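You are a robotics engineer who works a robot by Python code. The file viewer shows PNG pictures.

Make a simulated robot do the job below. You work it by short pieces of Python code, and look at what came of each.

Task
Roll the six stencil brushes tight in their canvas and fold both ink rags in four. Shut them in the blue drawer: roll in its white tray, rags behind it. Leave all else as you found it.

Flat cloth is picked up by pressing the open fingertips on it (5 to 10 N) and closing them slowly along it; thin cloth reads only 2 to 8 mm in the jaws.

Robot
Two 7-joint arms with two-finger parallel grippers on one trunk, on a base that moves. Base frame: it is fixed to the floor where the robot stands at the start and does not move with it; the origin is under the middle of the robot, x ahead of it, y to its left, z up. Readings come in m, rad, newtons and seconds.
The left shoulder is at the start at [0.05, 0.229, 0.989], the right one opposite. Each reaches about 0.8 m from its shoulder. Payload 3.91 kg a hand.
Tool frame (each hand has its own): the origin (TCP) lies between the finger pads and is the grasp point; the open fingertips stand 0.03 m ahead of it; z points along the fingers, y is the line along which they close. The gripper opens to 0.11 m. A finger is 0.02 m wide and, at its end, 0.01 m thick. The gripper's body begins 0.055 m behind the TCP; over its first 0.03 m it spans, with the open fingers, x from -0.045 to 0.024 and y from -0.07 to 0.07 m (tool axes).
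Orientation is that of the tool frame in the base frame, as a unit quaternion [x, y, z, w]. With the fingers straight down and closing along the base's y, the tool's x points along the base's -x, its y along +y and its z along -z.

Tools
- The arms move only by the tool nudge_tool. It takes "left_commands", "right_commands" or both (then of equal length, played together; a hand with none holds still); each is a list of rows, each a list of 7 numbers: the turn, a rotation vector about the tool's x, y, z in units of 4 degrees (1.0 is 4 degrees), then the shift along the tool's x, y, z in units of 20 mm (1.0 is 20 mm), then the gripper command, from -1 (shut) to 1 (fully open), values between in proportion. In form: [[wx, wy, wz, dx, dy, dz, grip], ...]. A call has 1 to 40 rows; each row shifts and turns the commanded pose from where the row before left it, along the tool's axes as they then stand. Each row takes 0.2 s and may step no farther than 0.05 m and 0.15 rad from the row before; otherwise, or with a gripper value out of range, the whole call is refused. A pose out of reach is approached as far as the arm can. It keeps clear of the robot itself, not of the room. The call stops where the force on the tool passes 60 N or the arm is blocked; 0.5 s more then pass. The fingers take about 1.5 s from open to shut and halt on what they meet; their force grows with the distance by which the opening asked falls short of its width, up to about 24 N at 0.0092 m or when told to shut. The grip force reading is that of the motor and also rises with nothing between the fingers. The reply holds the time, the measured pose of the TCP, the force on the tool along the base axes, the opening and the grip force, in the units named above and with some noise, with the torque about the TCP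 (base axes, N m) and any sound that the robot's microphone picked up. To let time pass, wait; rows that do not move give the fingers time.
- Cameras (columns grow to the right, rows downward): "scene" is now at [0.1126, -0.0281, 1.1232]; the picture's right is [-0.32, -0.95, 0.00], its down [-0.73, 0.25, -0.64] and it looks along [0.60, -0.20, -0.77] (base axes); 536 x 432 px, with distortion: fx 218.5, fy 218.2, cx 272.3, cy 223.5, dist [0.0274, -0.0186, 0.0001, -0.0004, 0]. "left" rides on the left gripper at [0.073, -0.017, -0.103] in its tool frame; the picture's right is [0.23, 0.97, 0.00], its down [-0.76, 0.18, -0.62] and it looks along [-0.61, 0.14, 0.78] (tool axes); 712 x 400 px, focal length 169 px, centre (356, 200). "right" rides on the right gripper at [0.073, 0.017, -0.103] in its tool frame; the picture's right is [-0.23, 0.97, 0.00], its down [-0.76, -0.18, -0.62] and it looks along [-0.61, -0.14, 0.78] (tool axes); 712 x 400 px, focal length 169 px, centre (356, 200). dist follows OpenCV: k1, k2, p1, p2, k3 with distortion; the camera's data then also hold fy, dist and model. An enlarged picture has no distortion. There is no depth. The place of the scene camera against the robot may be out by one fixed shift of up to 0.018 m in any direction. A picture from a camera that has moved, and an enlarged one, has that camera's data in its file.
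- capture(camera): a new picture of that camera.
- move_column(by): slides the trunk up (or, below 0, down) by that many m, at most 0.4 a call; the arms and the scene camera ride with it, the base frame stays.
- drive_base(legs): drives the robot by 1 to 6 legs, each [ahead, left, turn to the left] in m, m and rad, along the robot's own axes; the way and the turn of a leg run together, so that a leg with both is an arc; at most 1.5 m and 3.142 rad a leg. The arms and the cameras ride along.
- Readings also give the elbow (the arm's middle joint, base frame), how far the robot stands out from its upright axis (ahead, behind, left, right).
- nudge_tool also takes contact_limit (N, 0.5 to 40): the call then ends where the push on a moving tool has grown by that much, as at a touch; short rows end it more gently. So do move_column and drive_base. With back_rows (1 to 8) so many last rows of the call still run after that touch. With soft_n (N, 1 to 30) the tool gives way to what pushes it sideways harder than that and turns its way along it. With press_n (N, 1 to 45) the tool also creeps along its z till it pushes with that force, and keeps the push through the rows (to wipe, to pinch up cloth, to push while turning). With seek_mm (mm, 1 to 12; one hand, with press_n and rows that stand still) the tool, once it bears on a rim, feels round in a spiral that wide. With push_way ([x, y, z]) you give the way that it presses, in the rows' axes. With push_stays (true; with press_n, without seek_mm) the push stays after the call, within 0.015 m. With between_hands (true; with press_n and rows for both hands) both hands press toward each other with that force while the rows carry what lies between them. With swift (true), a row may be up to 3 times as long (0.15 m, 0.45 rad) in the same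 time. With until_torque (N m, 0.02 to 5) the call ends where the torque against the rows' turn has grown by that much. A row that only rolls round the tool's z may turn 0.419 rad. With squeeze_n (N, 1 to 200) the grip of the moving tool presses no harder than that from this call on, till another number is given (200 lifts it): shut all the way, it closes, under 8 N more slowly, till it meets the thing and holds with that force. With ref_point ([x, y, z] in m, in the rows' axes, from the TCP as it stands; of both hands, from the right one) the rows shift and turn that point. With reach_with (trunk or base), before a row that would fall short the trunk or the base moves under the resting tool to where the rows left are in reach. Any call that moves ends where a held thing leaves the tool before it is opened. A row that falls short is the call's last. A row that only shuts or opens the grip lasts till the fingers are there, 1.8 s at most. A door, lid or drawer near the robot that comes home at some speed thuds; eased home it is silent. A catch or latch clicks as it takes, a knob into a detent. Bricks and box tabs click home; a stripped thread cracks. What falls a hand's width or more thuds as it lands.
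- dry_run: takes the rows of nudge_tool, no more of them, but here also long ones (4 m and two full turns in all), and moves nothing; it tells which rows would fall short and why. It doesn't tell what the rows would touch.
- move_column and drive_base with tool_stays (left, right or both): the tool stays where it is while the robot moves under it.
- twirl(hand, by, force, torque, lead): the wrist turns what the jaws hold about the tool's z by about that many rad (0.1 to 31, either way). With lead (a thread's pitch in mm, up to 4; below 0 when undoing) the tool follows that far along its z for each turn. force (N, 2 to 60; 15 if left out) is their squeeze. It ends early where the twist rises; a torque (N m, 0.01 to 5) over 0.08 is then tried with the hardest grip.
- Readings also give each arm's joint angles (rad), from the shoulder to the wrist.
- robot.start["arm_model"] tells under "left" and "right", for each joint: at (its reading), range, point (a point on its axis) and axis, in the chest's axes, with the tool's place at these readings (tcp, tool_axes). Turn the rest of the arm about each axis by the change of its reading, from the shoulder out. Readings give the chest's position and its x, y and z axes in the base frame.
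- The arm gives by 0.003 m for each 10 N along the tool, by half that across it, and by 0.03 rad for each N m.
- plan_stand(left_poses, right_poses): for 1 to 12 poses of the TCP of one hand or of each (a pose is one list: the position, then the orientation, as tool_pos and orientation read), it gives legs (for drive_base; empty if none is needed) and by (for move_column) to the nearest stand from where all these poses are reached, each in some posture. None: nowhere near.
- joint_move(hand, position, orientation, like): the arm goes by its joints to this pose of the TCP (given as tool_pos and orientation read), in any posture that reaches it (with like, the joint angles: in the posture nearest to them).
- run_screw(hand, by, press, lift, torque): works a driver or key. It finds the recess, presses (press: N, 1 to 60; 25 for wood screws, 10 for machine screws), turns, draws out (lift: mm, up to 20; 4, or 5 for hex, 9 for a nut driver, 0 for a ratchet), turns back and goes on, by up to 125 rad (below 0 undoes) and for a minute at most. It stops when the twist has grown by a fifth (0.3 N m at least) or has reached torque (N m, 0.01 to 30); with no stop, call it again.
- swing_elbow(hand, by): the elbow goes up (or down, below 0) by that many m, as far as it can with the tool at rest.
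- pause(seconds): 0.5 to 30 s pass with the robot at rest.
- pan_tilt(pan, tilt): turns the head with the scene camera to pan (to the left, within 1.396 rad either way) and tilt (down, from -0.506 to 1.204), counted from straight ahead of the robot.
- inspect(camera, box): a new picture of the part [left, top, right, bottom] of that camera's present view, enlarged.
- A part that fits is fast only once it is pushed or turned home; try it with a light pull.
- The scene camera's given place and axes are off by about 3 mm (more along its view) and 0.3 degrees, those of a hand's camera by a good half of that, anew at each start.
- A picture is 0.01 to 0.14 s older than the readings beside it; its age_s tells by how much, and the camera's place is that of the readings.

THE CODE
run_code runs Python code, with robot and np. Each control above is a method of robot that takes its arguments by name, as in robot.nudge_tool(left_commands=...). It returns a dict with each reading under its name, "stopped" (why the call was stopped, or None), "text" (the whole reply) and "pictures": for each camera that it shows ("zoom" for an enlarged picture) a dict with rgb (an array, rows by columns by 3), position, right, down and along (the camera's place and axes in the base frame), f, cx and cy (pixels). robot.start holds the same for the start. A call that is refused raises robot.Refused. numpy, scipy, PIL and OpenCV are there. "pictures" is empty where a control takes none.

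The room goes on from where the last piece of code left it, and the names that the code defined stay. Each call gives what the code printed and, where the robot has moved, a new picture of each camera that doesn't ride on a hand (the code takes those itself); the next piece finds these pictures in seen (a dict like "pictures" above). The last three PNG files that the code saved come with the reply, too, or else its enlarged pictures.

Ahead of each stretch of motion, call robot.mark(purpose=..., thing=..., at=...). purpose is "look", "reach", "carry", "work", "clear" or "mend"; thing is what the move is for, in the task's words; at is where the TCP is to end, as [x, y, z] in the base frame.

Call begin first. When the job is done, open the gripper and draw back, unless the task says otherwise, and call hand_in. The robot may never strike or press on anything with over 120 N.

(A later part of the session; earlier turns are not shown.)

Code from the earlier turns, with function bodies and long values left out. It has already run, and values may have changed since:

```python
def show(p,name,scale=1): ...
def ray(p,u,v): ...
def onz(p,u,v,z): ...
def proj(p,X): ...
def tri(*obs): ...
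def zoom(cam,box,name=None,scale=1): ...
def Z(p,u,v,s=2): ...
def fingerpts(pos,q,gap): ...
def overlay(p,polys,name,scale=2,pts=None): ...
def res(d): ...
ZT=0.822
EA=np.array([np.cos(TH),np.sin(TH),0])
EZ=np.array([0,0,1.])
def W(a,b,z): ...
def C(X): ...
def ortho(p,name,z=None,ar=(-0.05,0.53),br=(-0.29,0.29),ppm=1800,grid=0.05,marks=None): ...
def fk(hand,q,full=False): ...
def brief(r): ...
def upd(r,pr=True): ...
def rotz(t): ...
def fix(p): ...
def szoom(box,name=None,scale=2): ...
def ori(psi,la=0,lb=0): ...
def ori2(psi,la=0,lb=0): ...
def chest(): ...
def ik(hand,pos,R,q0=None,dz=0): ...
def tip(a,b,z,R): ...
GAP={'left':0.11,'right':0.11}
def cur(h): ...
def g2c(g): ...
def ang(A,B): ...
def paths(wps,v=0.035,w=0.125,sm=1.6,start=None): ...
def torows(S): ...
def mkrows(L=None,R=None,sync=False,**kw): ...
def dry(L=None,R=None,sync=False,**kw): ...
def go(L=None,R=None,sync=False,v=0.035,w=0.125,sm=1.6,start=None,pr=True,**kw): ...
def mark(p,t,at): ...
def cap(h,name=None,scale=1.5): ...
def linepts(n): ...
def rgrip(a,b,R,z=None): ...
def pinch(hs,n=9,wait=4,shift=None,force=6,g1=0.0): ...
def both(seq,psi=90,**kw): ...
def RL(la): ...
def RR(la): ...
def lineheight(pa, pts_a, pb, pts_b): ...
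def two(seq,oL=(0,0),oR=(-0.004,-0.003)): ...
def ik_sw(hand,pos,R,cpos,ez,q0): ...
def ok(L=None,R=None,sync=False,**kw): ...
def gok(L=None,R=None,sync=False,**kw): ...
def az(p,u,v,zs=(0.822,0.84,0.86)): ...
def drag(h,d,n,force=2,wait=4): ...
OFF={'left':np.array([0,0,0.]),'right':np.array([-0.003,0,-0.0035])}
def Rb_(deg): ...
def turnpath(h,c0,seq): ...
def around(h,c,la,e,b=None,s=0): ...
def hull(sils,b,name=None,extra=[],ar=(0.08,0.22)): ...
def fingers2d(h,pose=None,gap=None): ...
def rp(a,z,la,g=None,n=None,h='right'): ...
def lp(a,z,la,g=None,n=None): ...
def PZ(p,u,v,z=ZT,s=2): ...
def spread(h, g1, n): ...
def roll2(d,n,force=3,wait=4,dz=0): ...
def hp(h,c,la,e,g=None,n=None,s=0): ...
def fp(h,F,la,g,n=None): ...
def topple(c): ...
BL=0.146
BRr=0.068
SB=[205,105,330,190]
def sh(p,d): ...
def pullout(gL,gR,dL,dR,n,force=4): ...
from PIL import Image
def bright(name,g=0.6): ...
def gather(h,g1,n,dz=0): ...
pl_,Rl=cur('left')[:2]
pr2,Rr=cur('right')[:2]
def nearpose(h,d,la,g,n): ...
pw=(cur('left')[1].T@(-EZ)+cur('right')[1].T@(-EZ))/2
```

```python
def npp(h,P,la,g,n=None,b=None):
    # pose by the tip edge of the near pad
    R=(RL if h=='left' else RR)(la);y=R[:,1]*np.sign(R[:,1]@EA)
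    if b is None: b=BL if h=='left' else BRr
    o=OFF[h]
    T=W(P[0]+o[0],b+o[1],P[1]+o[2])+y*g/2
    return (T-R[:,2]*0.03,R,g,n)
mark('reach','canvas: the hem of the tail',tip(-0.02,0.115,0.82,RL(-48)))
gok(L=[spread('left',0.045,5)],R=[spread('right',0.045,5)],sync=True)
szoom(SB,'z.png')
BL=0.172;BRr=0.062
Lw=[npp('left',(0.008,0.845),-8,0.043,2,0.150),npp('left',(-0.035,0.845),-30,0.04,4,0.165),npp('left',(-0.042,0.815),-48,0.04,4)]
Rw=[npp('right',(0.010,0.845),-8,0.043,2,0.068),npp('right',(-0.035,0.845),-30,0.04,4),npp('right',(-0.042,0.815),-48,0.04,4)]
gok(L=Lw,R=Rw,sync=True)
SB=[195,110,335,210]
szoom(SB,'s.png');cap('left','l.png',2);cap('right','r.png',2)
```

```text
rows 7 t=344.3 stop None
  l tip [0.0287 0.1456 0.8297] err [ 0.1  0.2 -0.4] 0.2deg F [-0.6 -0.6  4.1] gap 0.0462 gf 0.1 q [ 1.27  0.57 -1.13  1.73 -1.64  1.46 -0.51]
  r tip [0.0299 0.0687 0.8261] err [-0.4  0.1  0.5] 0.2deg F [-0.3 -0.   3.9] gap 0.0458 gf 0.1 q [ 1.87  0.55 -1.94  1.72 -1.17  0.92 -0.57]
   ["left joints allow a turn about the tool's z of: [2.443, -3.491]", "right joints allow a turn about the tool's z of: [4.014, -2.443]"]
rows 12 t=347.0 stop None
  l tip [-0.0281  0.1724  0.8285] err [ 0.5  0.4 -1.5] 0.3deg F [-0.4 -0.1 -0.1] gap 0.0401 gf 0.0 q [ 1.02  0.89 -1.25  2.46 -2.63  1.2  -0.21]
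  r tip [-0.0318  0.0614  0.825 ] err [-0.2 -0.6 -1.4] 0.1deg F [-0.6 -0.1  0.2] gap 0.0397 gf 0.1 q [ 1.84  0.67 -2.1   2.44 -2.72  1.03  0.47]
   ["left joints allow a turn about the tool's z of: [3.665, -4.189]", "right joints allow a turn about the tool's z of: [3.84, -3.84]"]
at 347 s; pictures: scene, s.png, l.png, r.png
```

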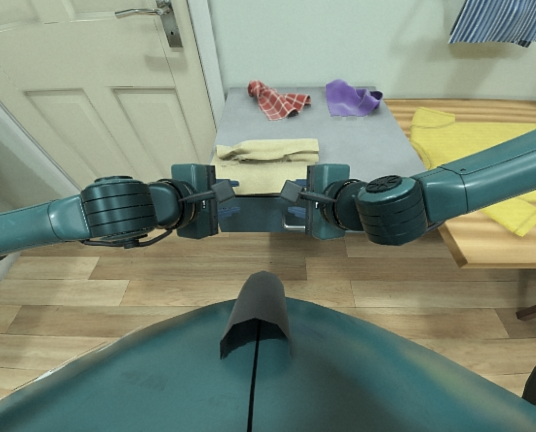

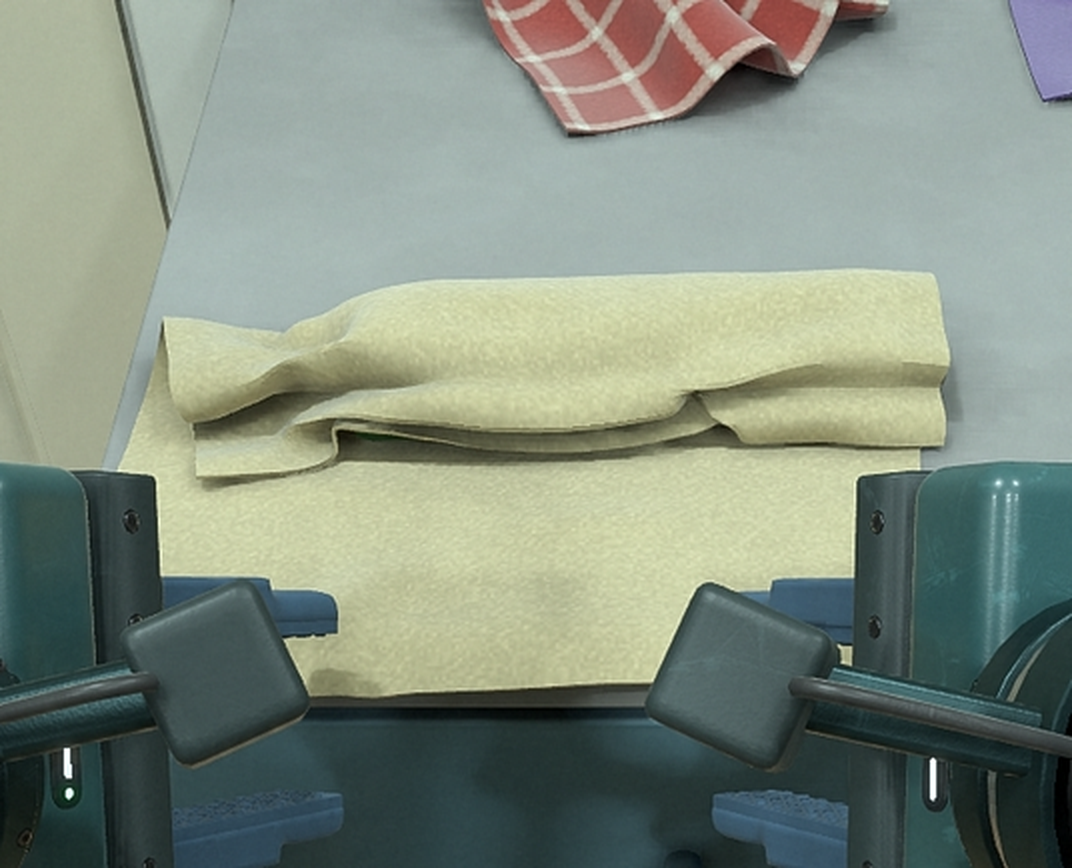

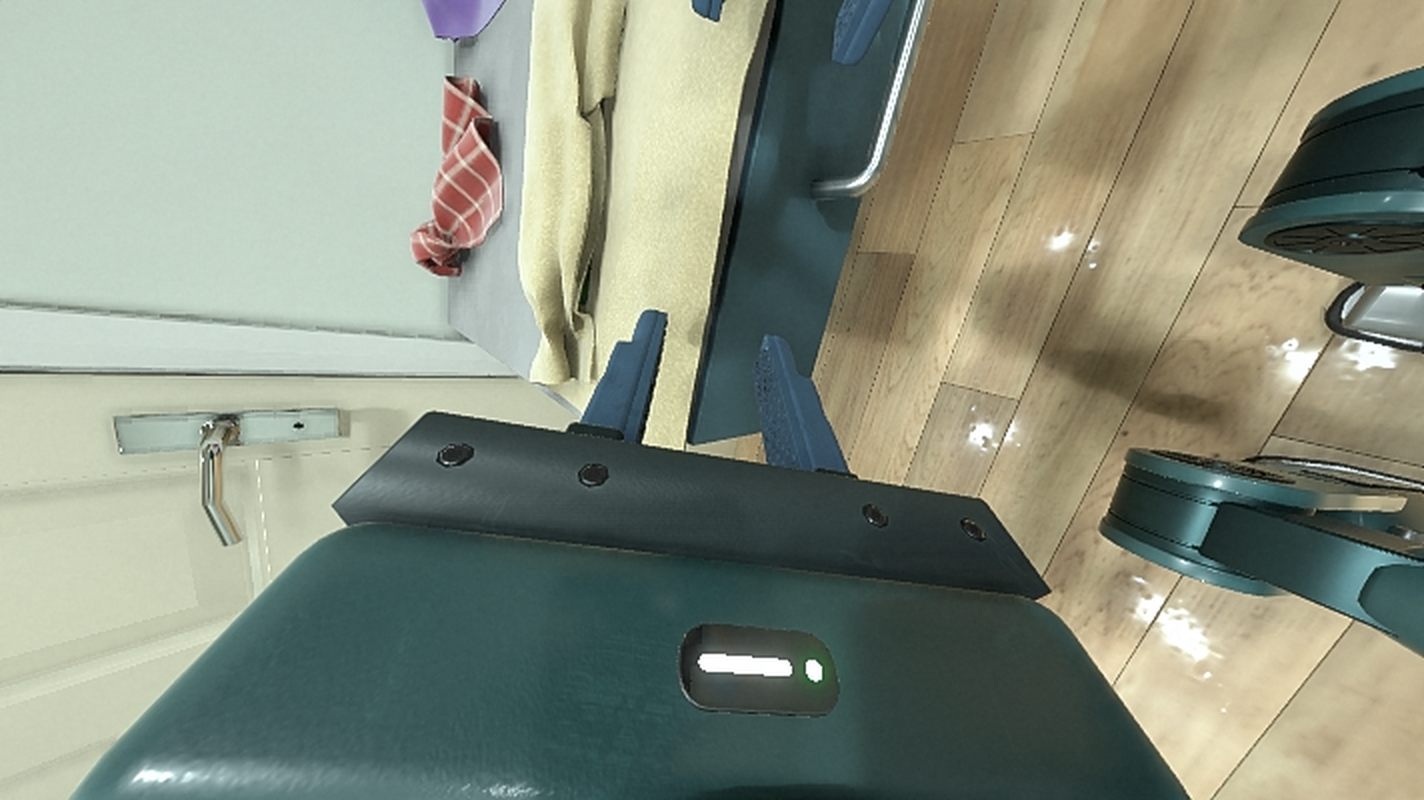

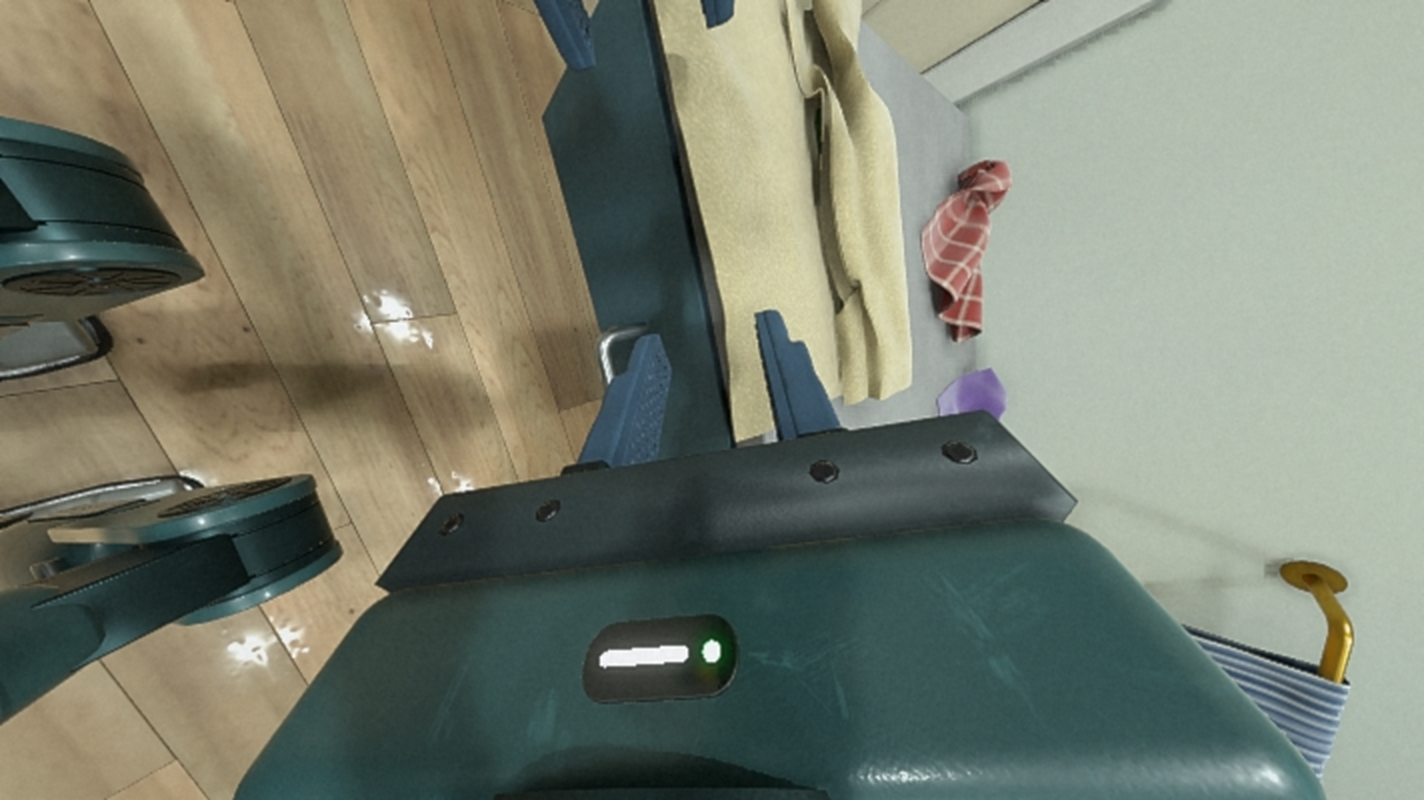

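```python
ps=szoom(SB);pl=cap('left');pr_=cap('right')
for nm,p,uv in [('s',ps,(320,697)),('l',pl,(706,340)),('l',pl,(697,390)),('s',ps,(640,686)),('r',pr_,(724,345)),('r',pr_,(730,400))]:
    print(nm,[PZ(p,*uv,z).round(4).tolist() for z in (0.812,0.818,0.824)])
for nm,p,uv in [('s rear',ps,(550,278)),('s rear',ps,(800,270)),('s front',ps,(550,455)),('s frontR',ps,(800,445)),('s leftrear',ps,(200,320)),('s leftfront',ps,(197,476)),('l top',pl,(522,220)),('r top',pr_,(900,230))]:
    print(nm,[PZ(p,*uv,z).round(3).tolist() for z in (0.826,0.84,0.85,0.86)])
# cabinet edge in the hand cameras
for nm,p,uv in [('l edge',pl,(580,412)),('r corner',pr_,(968,108))]:
    print(nm,PZ(p,*uv,ZT).round(3))
```

```text
s [[-0.0092, 0.1717, 0.812], [-0.0151, 0.1703, 0.818], [-0.0209, 0.169, 0.824]]
l [[-0.0095, 0.1721, 0.812], [-0.0151, 0.1716, 0.818], [-0.0207, 0.1712, 0.824]]
l [[-0.0102, 0.1988, 0.812], [-0.0158, 0.1971, 0.818], [-0.0213, 0.1954, 0.824]]
s [[-0.0049, 0.0839, 0.812], [-0.0108, 0.0842, 0.818], [-0.0167, 0.0844, 0.824]]
r [[-0.0129, 0.059, 0.812], [-0.0186, 0.0596, 0.818], [-0.0243, 0.0602, 0.824]]
r [[-0.0165, 0.0307, 0.812], [-0.022, 0.0326, 0.818], [-0.0275, 0.0345, 0.824]]
s rear [[0.169, 0.111, 0.826], [0.147, 0.111, 0.84], [0.131, 0.11, 0.85], [0.115, 0.11, 0.86]]
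s rear [[0.174, 0.028, 0.826], [0.152, 0.031, 0.84], [0.136, 0.033, 0.85], [0.12, 0.036, 0.86]]
s front [[0.077, 0.11, 0.826], [0.059, 0.109, 0.84], [0.046, 0.109, 0.85], [0.033, 0.108, 0.86]]
s frontR [[0.082, 0.035, 0.826], [0.064, 0.038, 0.84], [0.051, 0.04, 0.85], [0.038, 0.042, 0.86]]
s leftrear [[0.145, 0.224, 0.826], [0.124, 0.218, 0.84], [0.109, 0.214, 0.85], [0.094, 0.21, 0.86]]
s leftfront [[0.067, 0.214, 0.826], [0.05, 0.208, 0.84], [0.037, 0.205, 0.85], [0.024, 0.201, 0.86]]
l top [[0.221, 0.111, 0.826], [0.178, 0.117, 0.84], [0.148, 0.122, 0.85], [0.117, 0.126, 0.86]]
r top [[0.196, 0.112, 0.826], [0.155, 0.107, 0.84], [0.126, 0.103, 0.85], [0.097, 0.1, 0.86]]
l edge [0.09  0.244 0.822]
r corner [0.459 0.257 0.822]
at 347 s; pictures: 486_zoom.png
```

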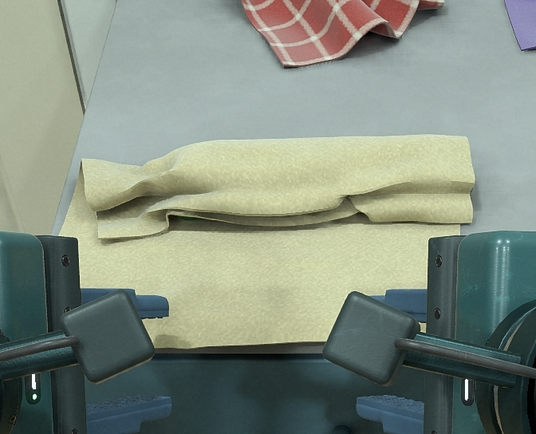

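```python
mark('reach','canvas: the hem of the tail',tip(0.01,0.115,0.84,RL(-48)))
seq=[((-0.032,0.802),0.045,2),((-0.010,0.801),0.045,2),((-0.009,0.822),0.040,3),((-0.007,0.837),0.028,3),((0.006,0.838),0.018,3)]
gok(L=[npp('left',P,-48,g,n) for P,g,n in seq],R=[npp('right',P,-48,g,n) for P,g,n in seq],sync=True)
szoom(SB,'s.png');zoom('left',[290,0,450,220],'l.png',1.5);zoom('right',[280,0,440,220],'r.png',1.5)
```

```text
rows 15 t=350.5 stop None
  l tip [0.012  0.1716 0.8446] err [-0.1 -0.5 -0.2] 0.3deg F [ 0.1 -0.2  0.1] gap 0.0185 gf 0.0 q [ 1.1   0.86 -1.23  2.34 -2.51  1.15 -0.28]
  r tip [0.009  0.0623 0.8408] err [ 0.1  0.3 -0.3] 0.3deg F [-0.6 -0.1 -0.1] gap 0.0178 gf 0.1 q [ 1.89  0.68 -2.07  2.31 -2.6   0.91  0.36]
   ["left joints allow a turn about the tool's z of: [3.84, -4.363]", "right joints allow a turn about the tool's z of: [4.014, -4.014]"]
at 350 s; pictures: scene, s.png, l.png, r.png
```

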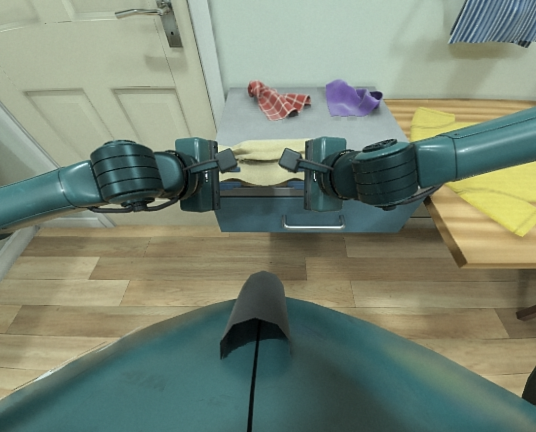

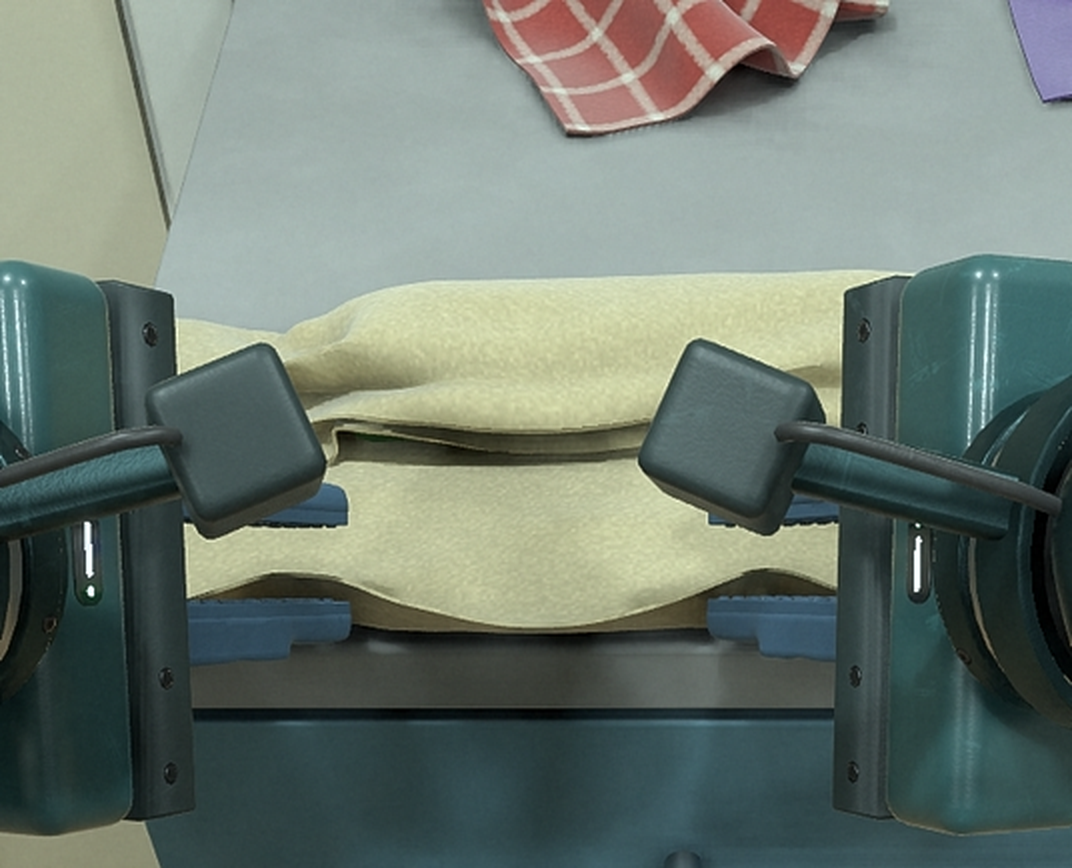

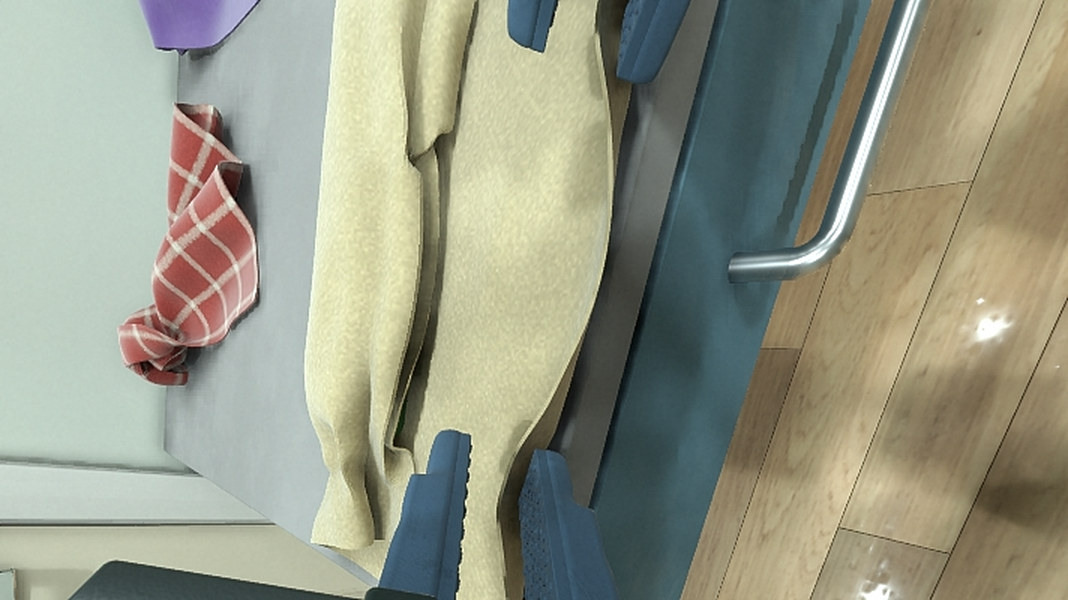

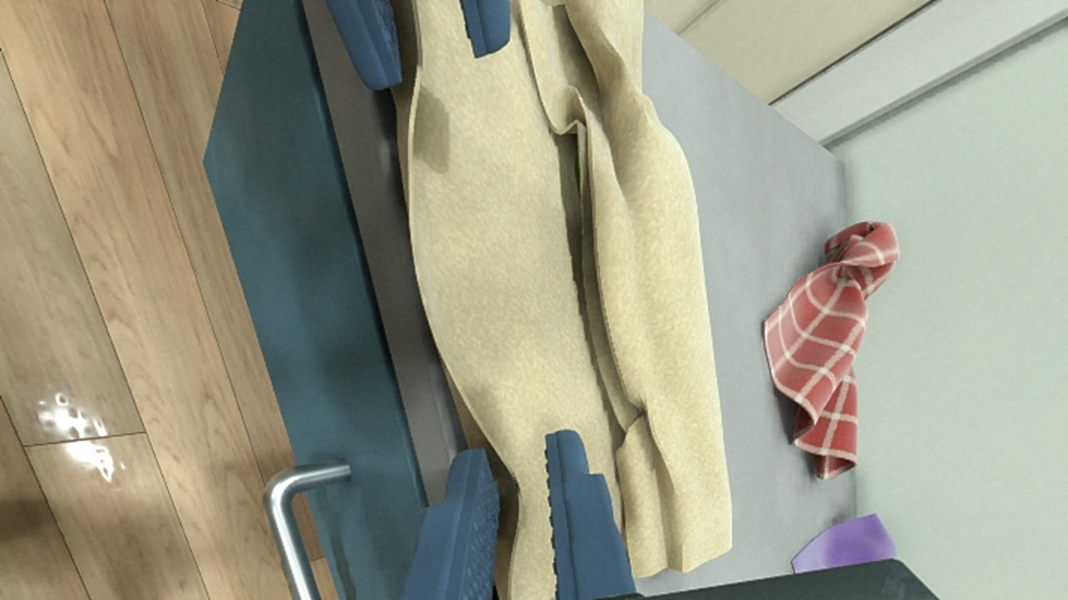

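```python
mark('work','canvas: take the hem and wrap the tail over the brushes',tip(0.05,0.115,0.885,RL(-25)))
gok(L=[npp('left',(0.008,0.838),-48,0.0,5)],R=[npp('right',(0.008,0.838),-48,0.0,5)],sync=True)
szoom(SB,'z.png')
seq=[((0.020,0.866),-38,3),((0.045,0.891),-24,3)]
gok(L=[npp('left',P,la,0,n) for P,la,n in seq],R=[npp('right',P,la,0,n) for P,la,n in seq],sync=True)
szoom(SB,'s.png');cap('left','l.png',2)
```

```text
rows 7 t=352.5 stop None
  l tip [0.0084 0.1721 0.838 ] err [0.4 0.  0.1] 0.3deg F [-0.3 -0.1  0.1] gap 0.0019 gf 9.5 q [ 1.09  0.87 -1.23  2.34 -2.52  1.15 -0.28]
  r tip [0.0061 0.0623 0.8343] err [ 1.   0.3 -0.3] 0.3deg F [-0.7 -0.1  0.4] gap 0.0019 gf 14.9 q [ 1.86  0.68 -2.07  2.32 -2.65  0.93  0.37]
   ["left joints allow a turn about the tool's z of: [3.84, -4.363]", "right joints allow a turn about the tool's z of: [4.014, -4.014]"]
rows 8 t=354.5 stop None
  l tip [0.0445 0.1719 0.8904] err [-0.5  0.1 -0.7] 0.4deg F [ 0.  -0.1  0. ] gap 0.0019 gf 9.8 q [ 1.34  0.72 -1.11  1.95 -1.8   1.35 -0.5 ]
  r tip [0.0411 0.0617 0.8871] err [-0.9 -0.3 -0.3] 0.2deg F [-0.7 -0.3 -0.1] gap 0.0017 gf 14.5 q [ 2.12  0.6  -2.06  1.94 -1.46  0.73 -0.35]
   ["left joints allow a turn about the tool's z of: [2.443, -3.84]", "right joints allow a turn about the tool's z of: [3.665, -2.618]"]
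at 355 s; pictures: scene, z.png, s.png, l.png
```

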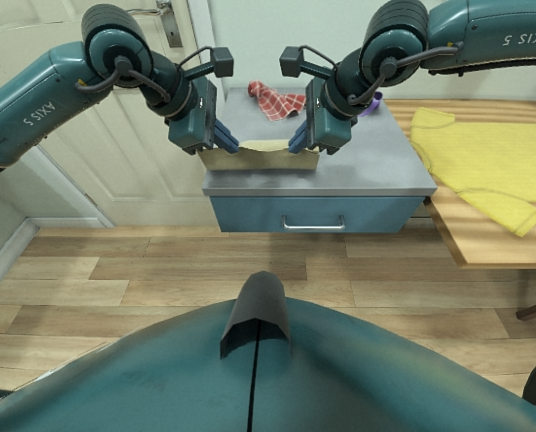

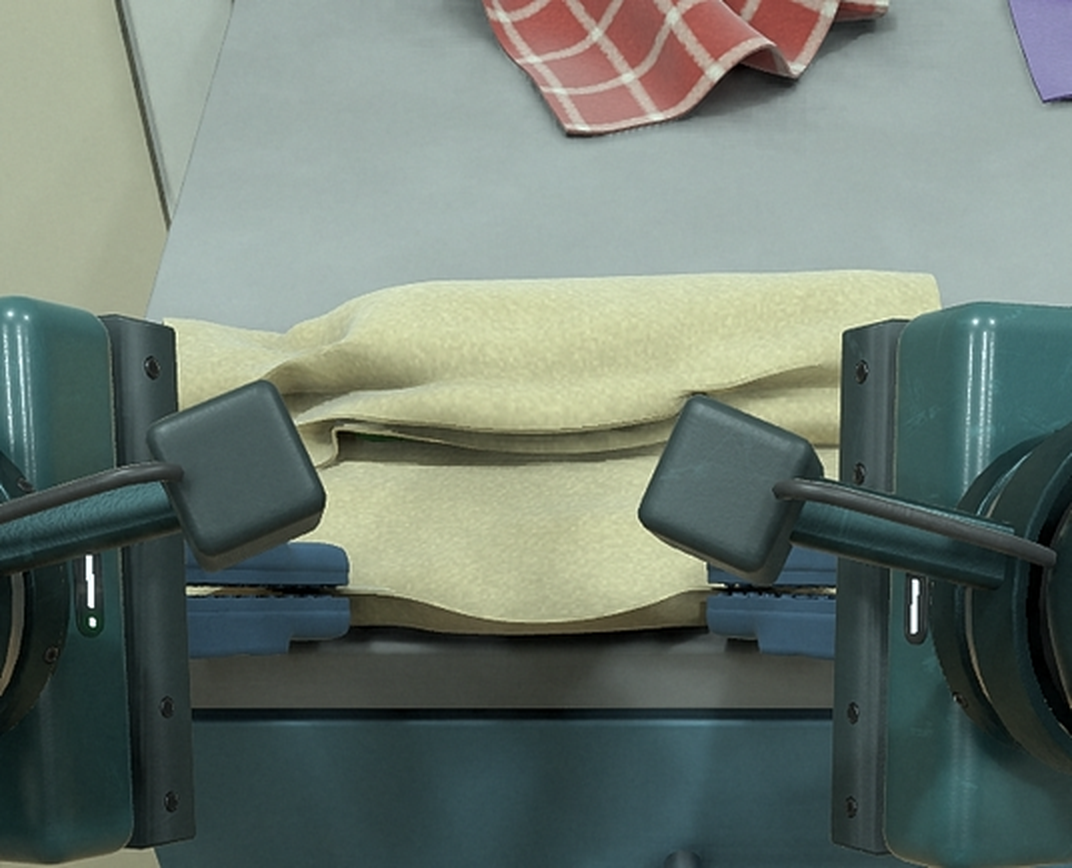

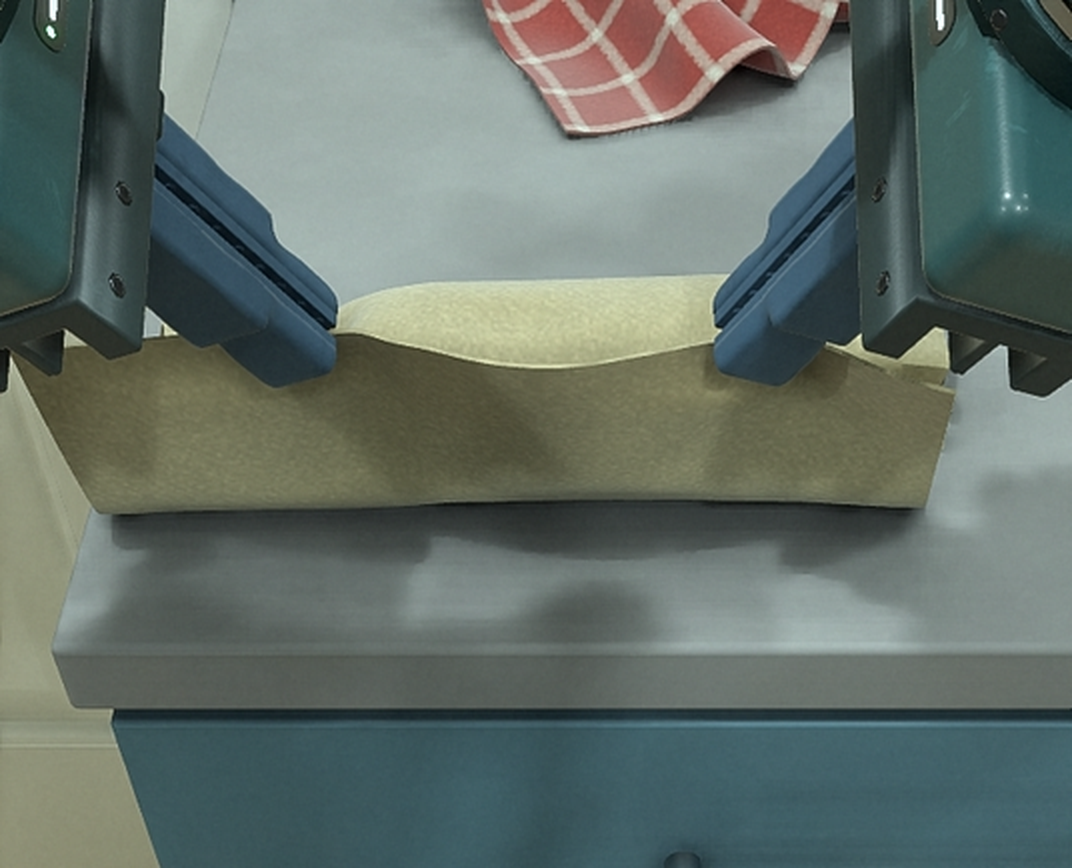

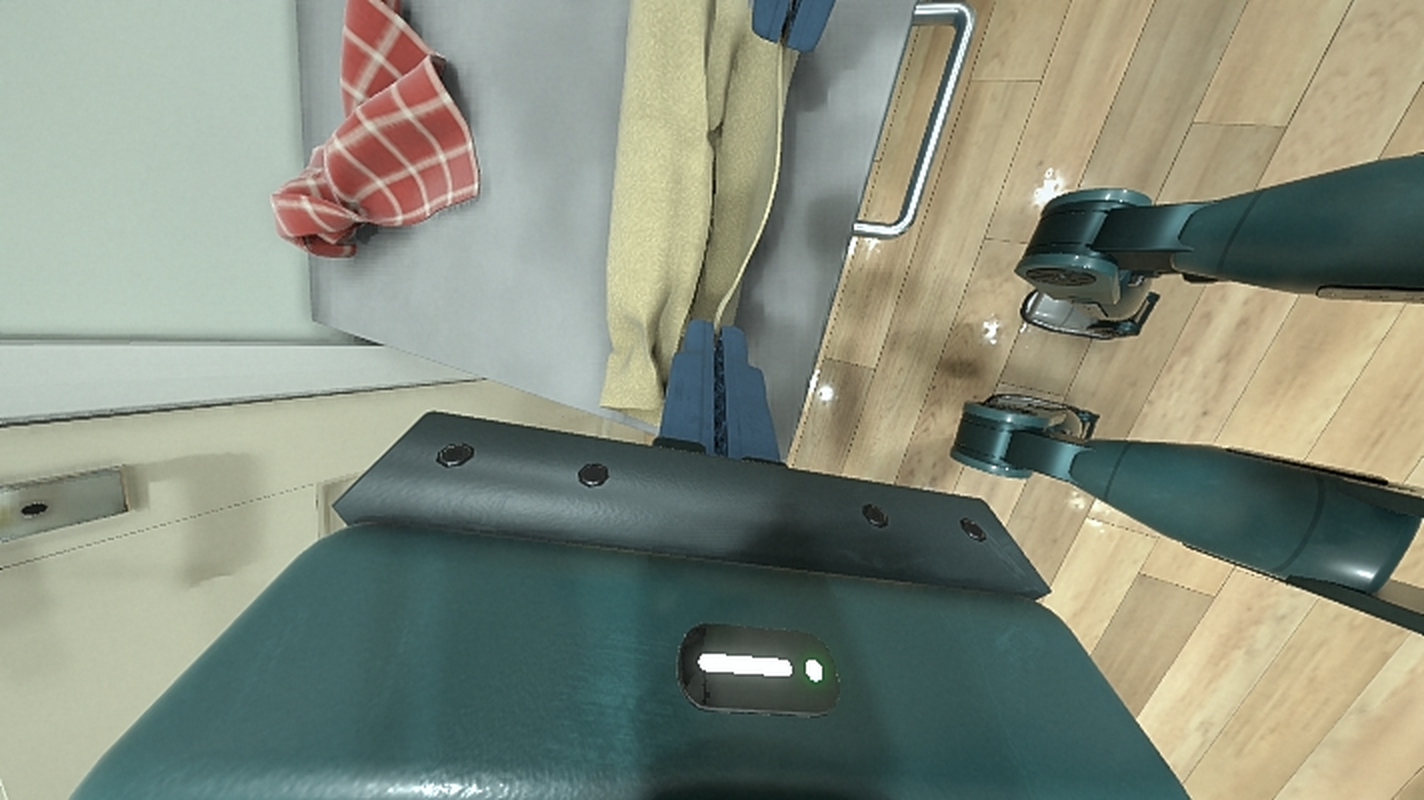

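```python
mark('work','canvas: wrap the tail over the brushes',tip(0.155,0.11,0.88,RL(8)))
seq=[((0.072,0.910),-12,3,0.002),((0.100,0.918),-2,3,0.004),((0.130,0.907),5,3,0.007),((0.154,0.884),8,3,0.010)]
gok(L=[npp('left',P,la,0,n,BL-db+0.003*i/3) for i,(P,la,n,db) in enumerate(seq)],R=[npp('right',P,la,0,n,BRr-db) for P,la,n,db in seq],sync=True)
szoom(SB,'s.png');cap('left','l.png',2);cap('right','r.png',2)
```

```text
rows 14 t=358.0 stop None
  l tip [0.1538 0.1654 0.8842] err [-0.4  0.4  0.2] 0.3deg F [-0.2 -0.5  0.2] gap 0.0019 gf 9.7 q [ 1.55  0.17 -1.14  0.65 -1.47  1.72 -1.02]
  r tip [0.1513 0.0522 0.881 ] err [ 0.3 -0.   0.4] 0.5deg F [-0.9  0.4  0.4] gap 0.0017 gf 14.4 q [ 1.76  0.17 -1.85  0.66 -0.81  1.49 -1.09]
   ["left joints allow a turn about the tool's z of: [1.92, -4.014]", "right joints allow a turn about the tool's z of: [4.189, -1.92]"]
at 358 s; pictures: scene, s.png, l.png, r.png
```

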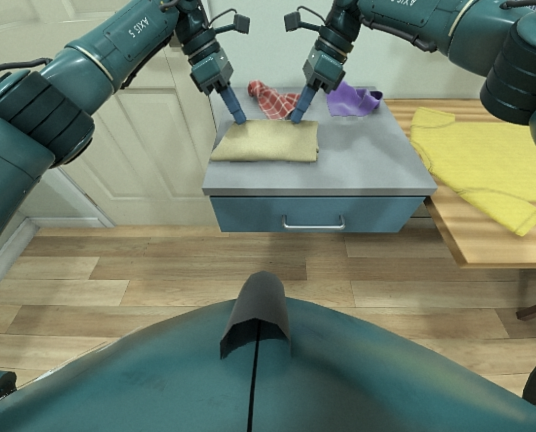

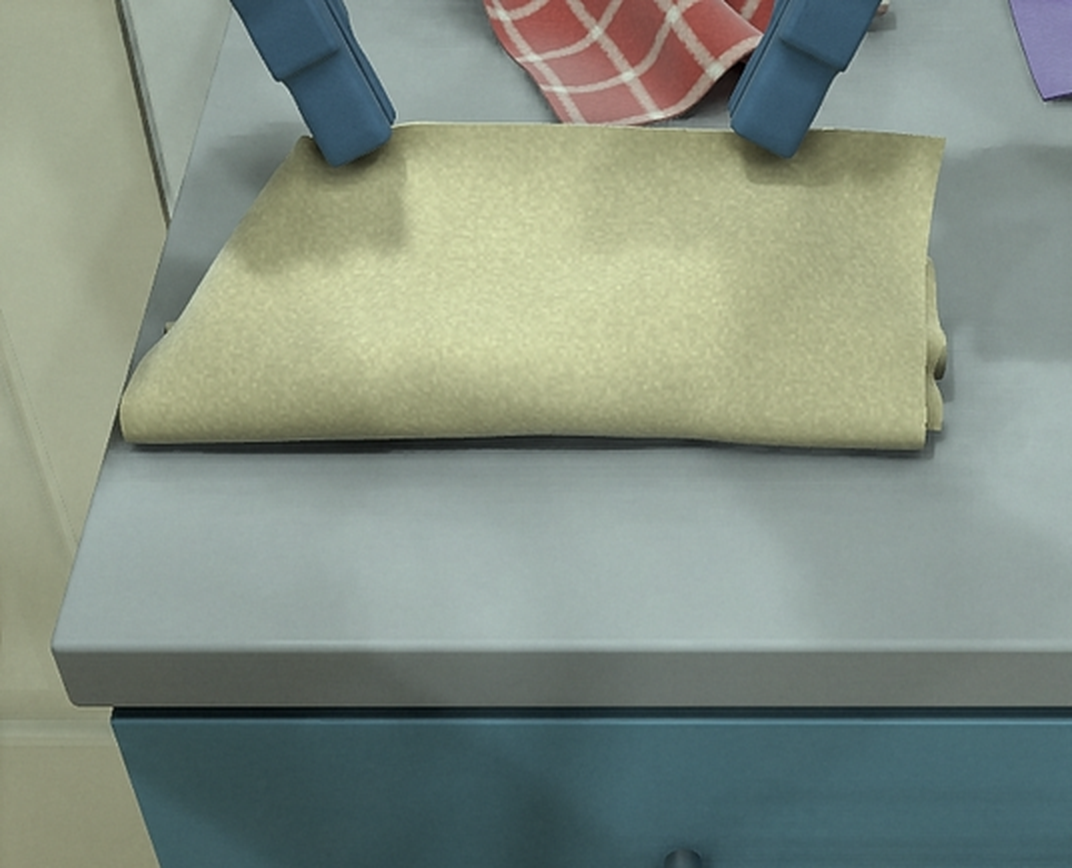

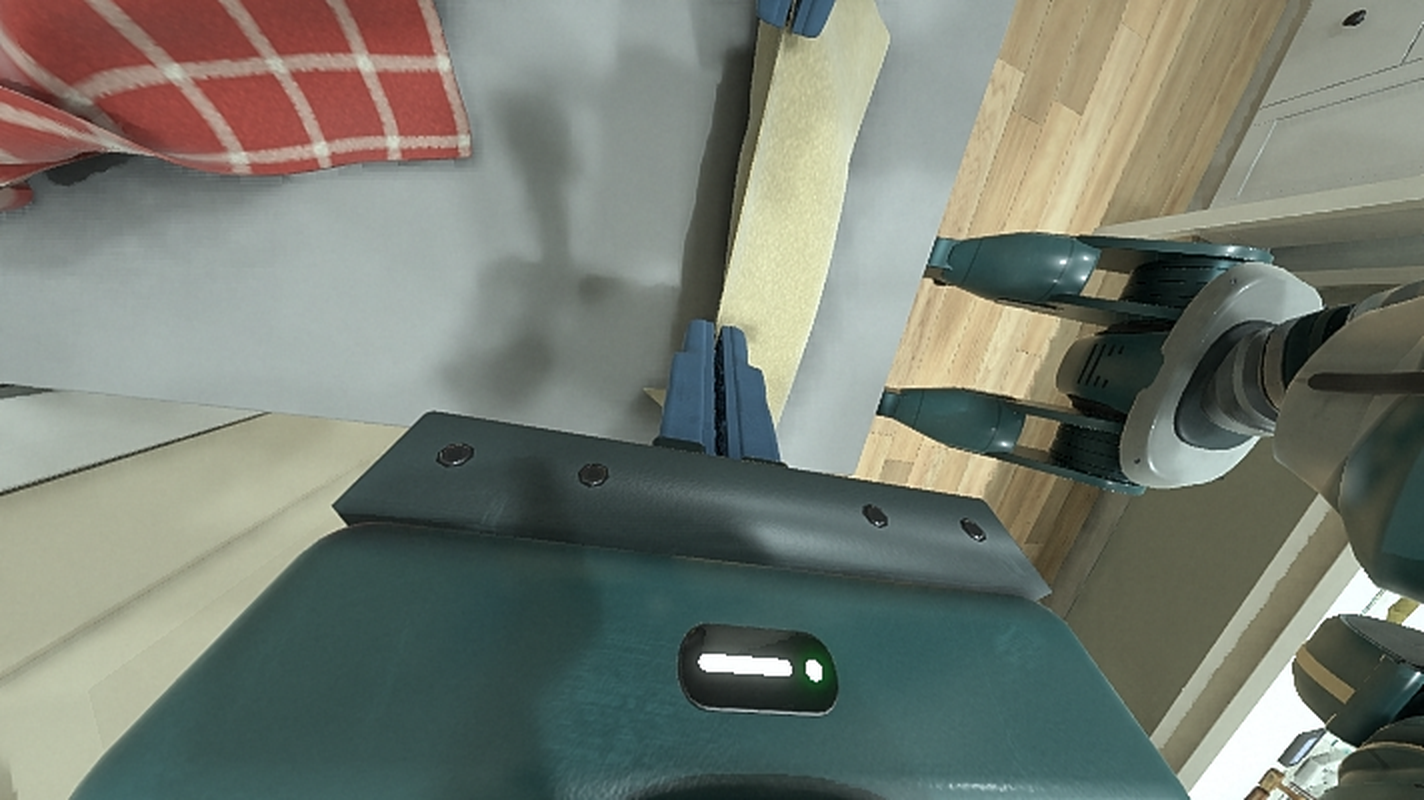

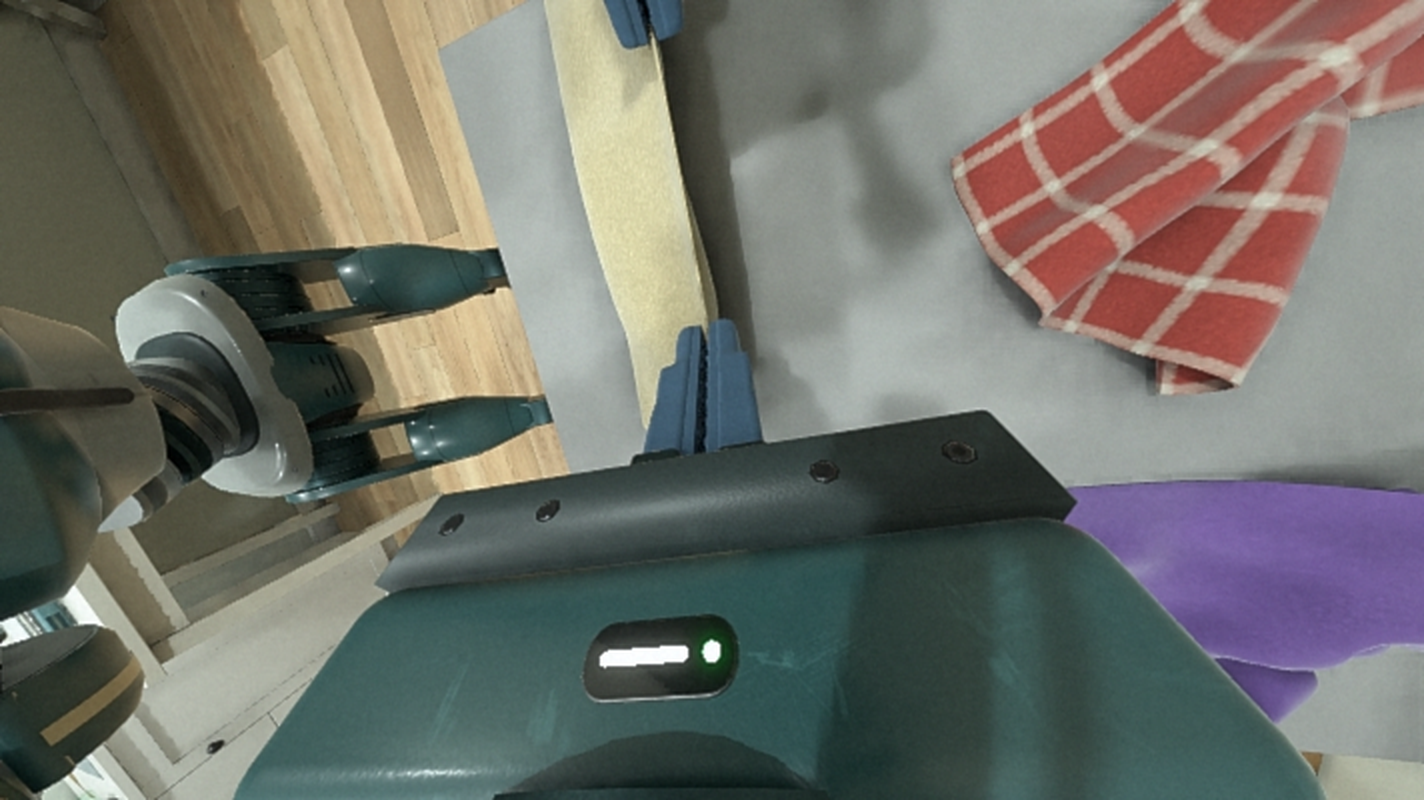

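```python
ps=szoom(SB);pl=cap('left');pr_=cap('right')
for nm,p,uv in [('l rear',pl,(738,170)),('l rear',pl,(755,50)),('r rear',pr_,(714,300)),('l front',pl,(828,280)),('r front',pr_,(610,280))]:
    print(nm,[PZ(p,*uv,z).round(3).tolist() for z in (0.828,0.84)])
BL=0.165;BRr=0.052
mark('work','canvas: draw the wrap tight',tip(0.17,0.11,0.83,RL(0)))
seq=[((0.172,0.866),5,3),((0.176,0.847),2,3)]
gok(L=[npp('left',P,la,0,n) for P,la,n in seq],R=[npp('right',P,la,0,n) for P,la,n in seq],sync=True)
szoom(SB,'s.png');cap('left','l.png',2);cap('right','r.png',2)
```

```text
l rear [[0.145, 0.073, 0.828], [0.148, 0.078, 0.84]]
l rear [[0.149, 0.019, 0.828], [0.151, 0.027, 0.84]]
r rear [[0.144, 0.075, 0.828], [0.147, 0.075, 0.84]]
l front [[0.074, 0.115, 0.828], [0.081, 0.118, 0.84]]
r front [[0.082, 0.101, 0.828], [0.088, 0.099, 0.84]]
rows 8 t=359.9 stop None
  l tip [0.176  0.165  0.8462] err [ 0.2 -0.1 -0.8] 0.3deg F [-0.1 -1.6 -0.3] gap 0.0019 gf 10.1 q [ 1.5   0.17 -1.17  0.65 -1.52  1.58 -1.09]
  r tip [0.173  0.0516 0.8429] err [-0.  -0.4 -0.6] 0.1deg F [-0.4  0.9  0.3] gap 0.0017 gf 14.7 q [ 1.71  0.18 -1.86  0.68 -0.87  1.35 -1.13]
   ["left joints allow a turn about the tool's z of: [1.92, -4.014]", "right joints allow a turn about the tool's z of: [4.363, -1.92]"]
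at 360 s; pictures: scene, s.png, l.png, r.png
```

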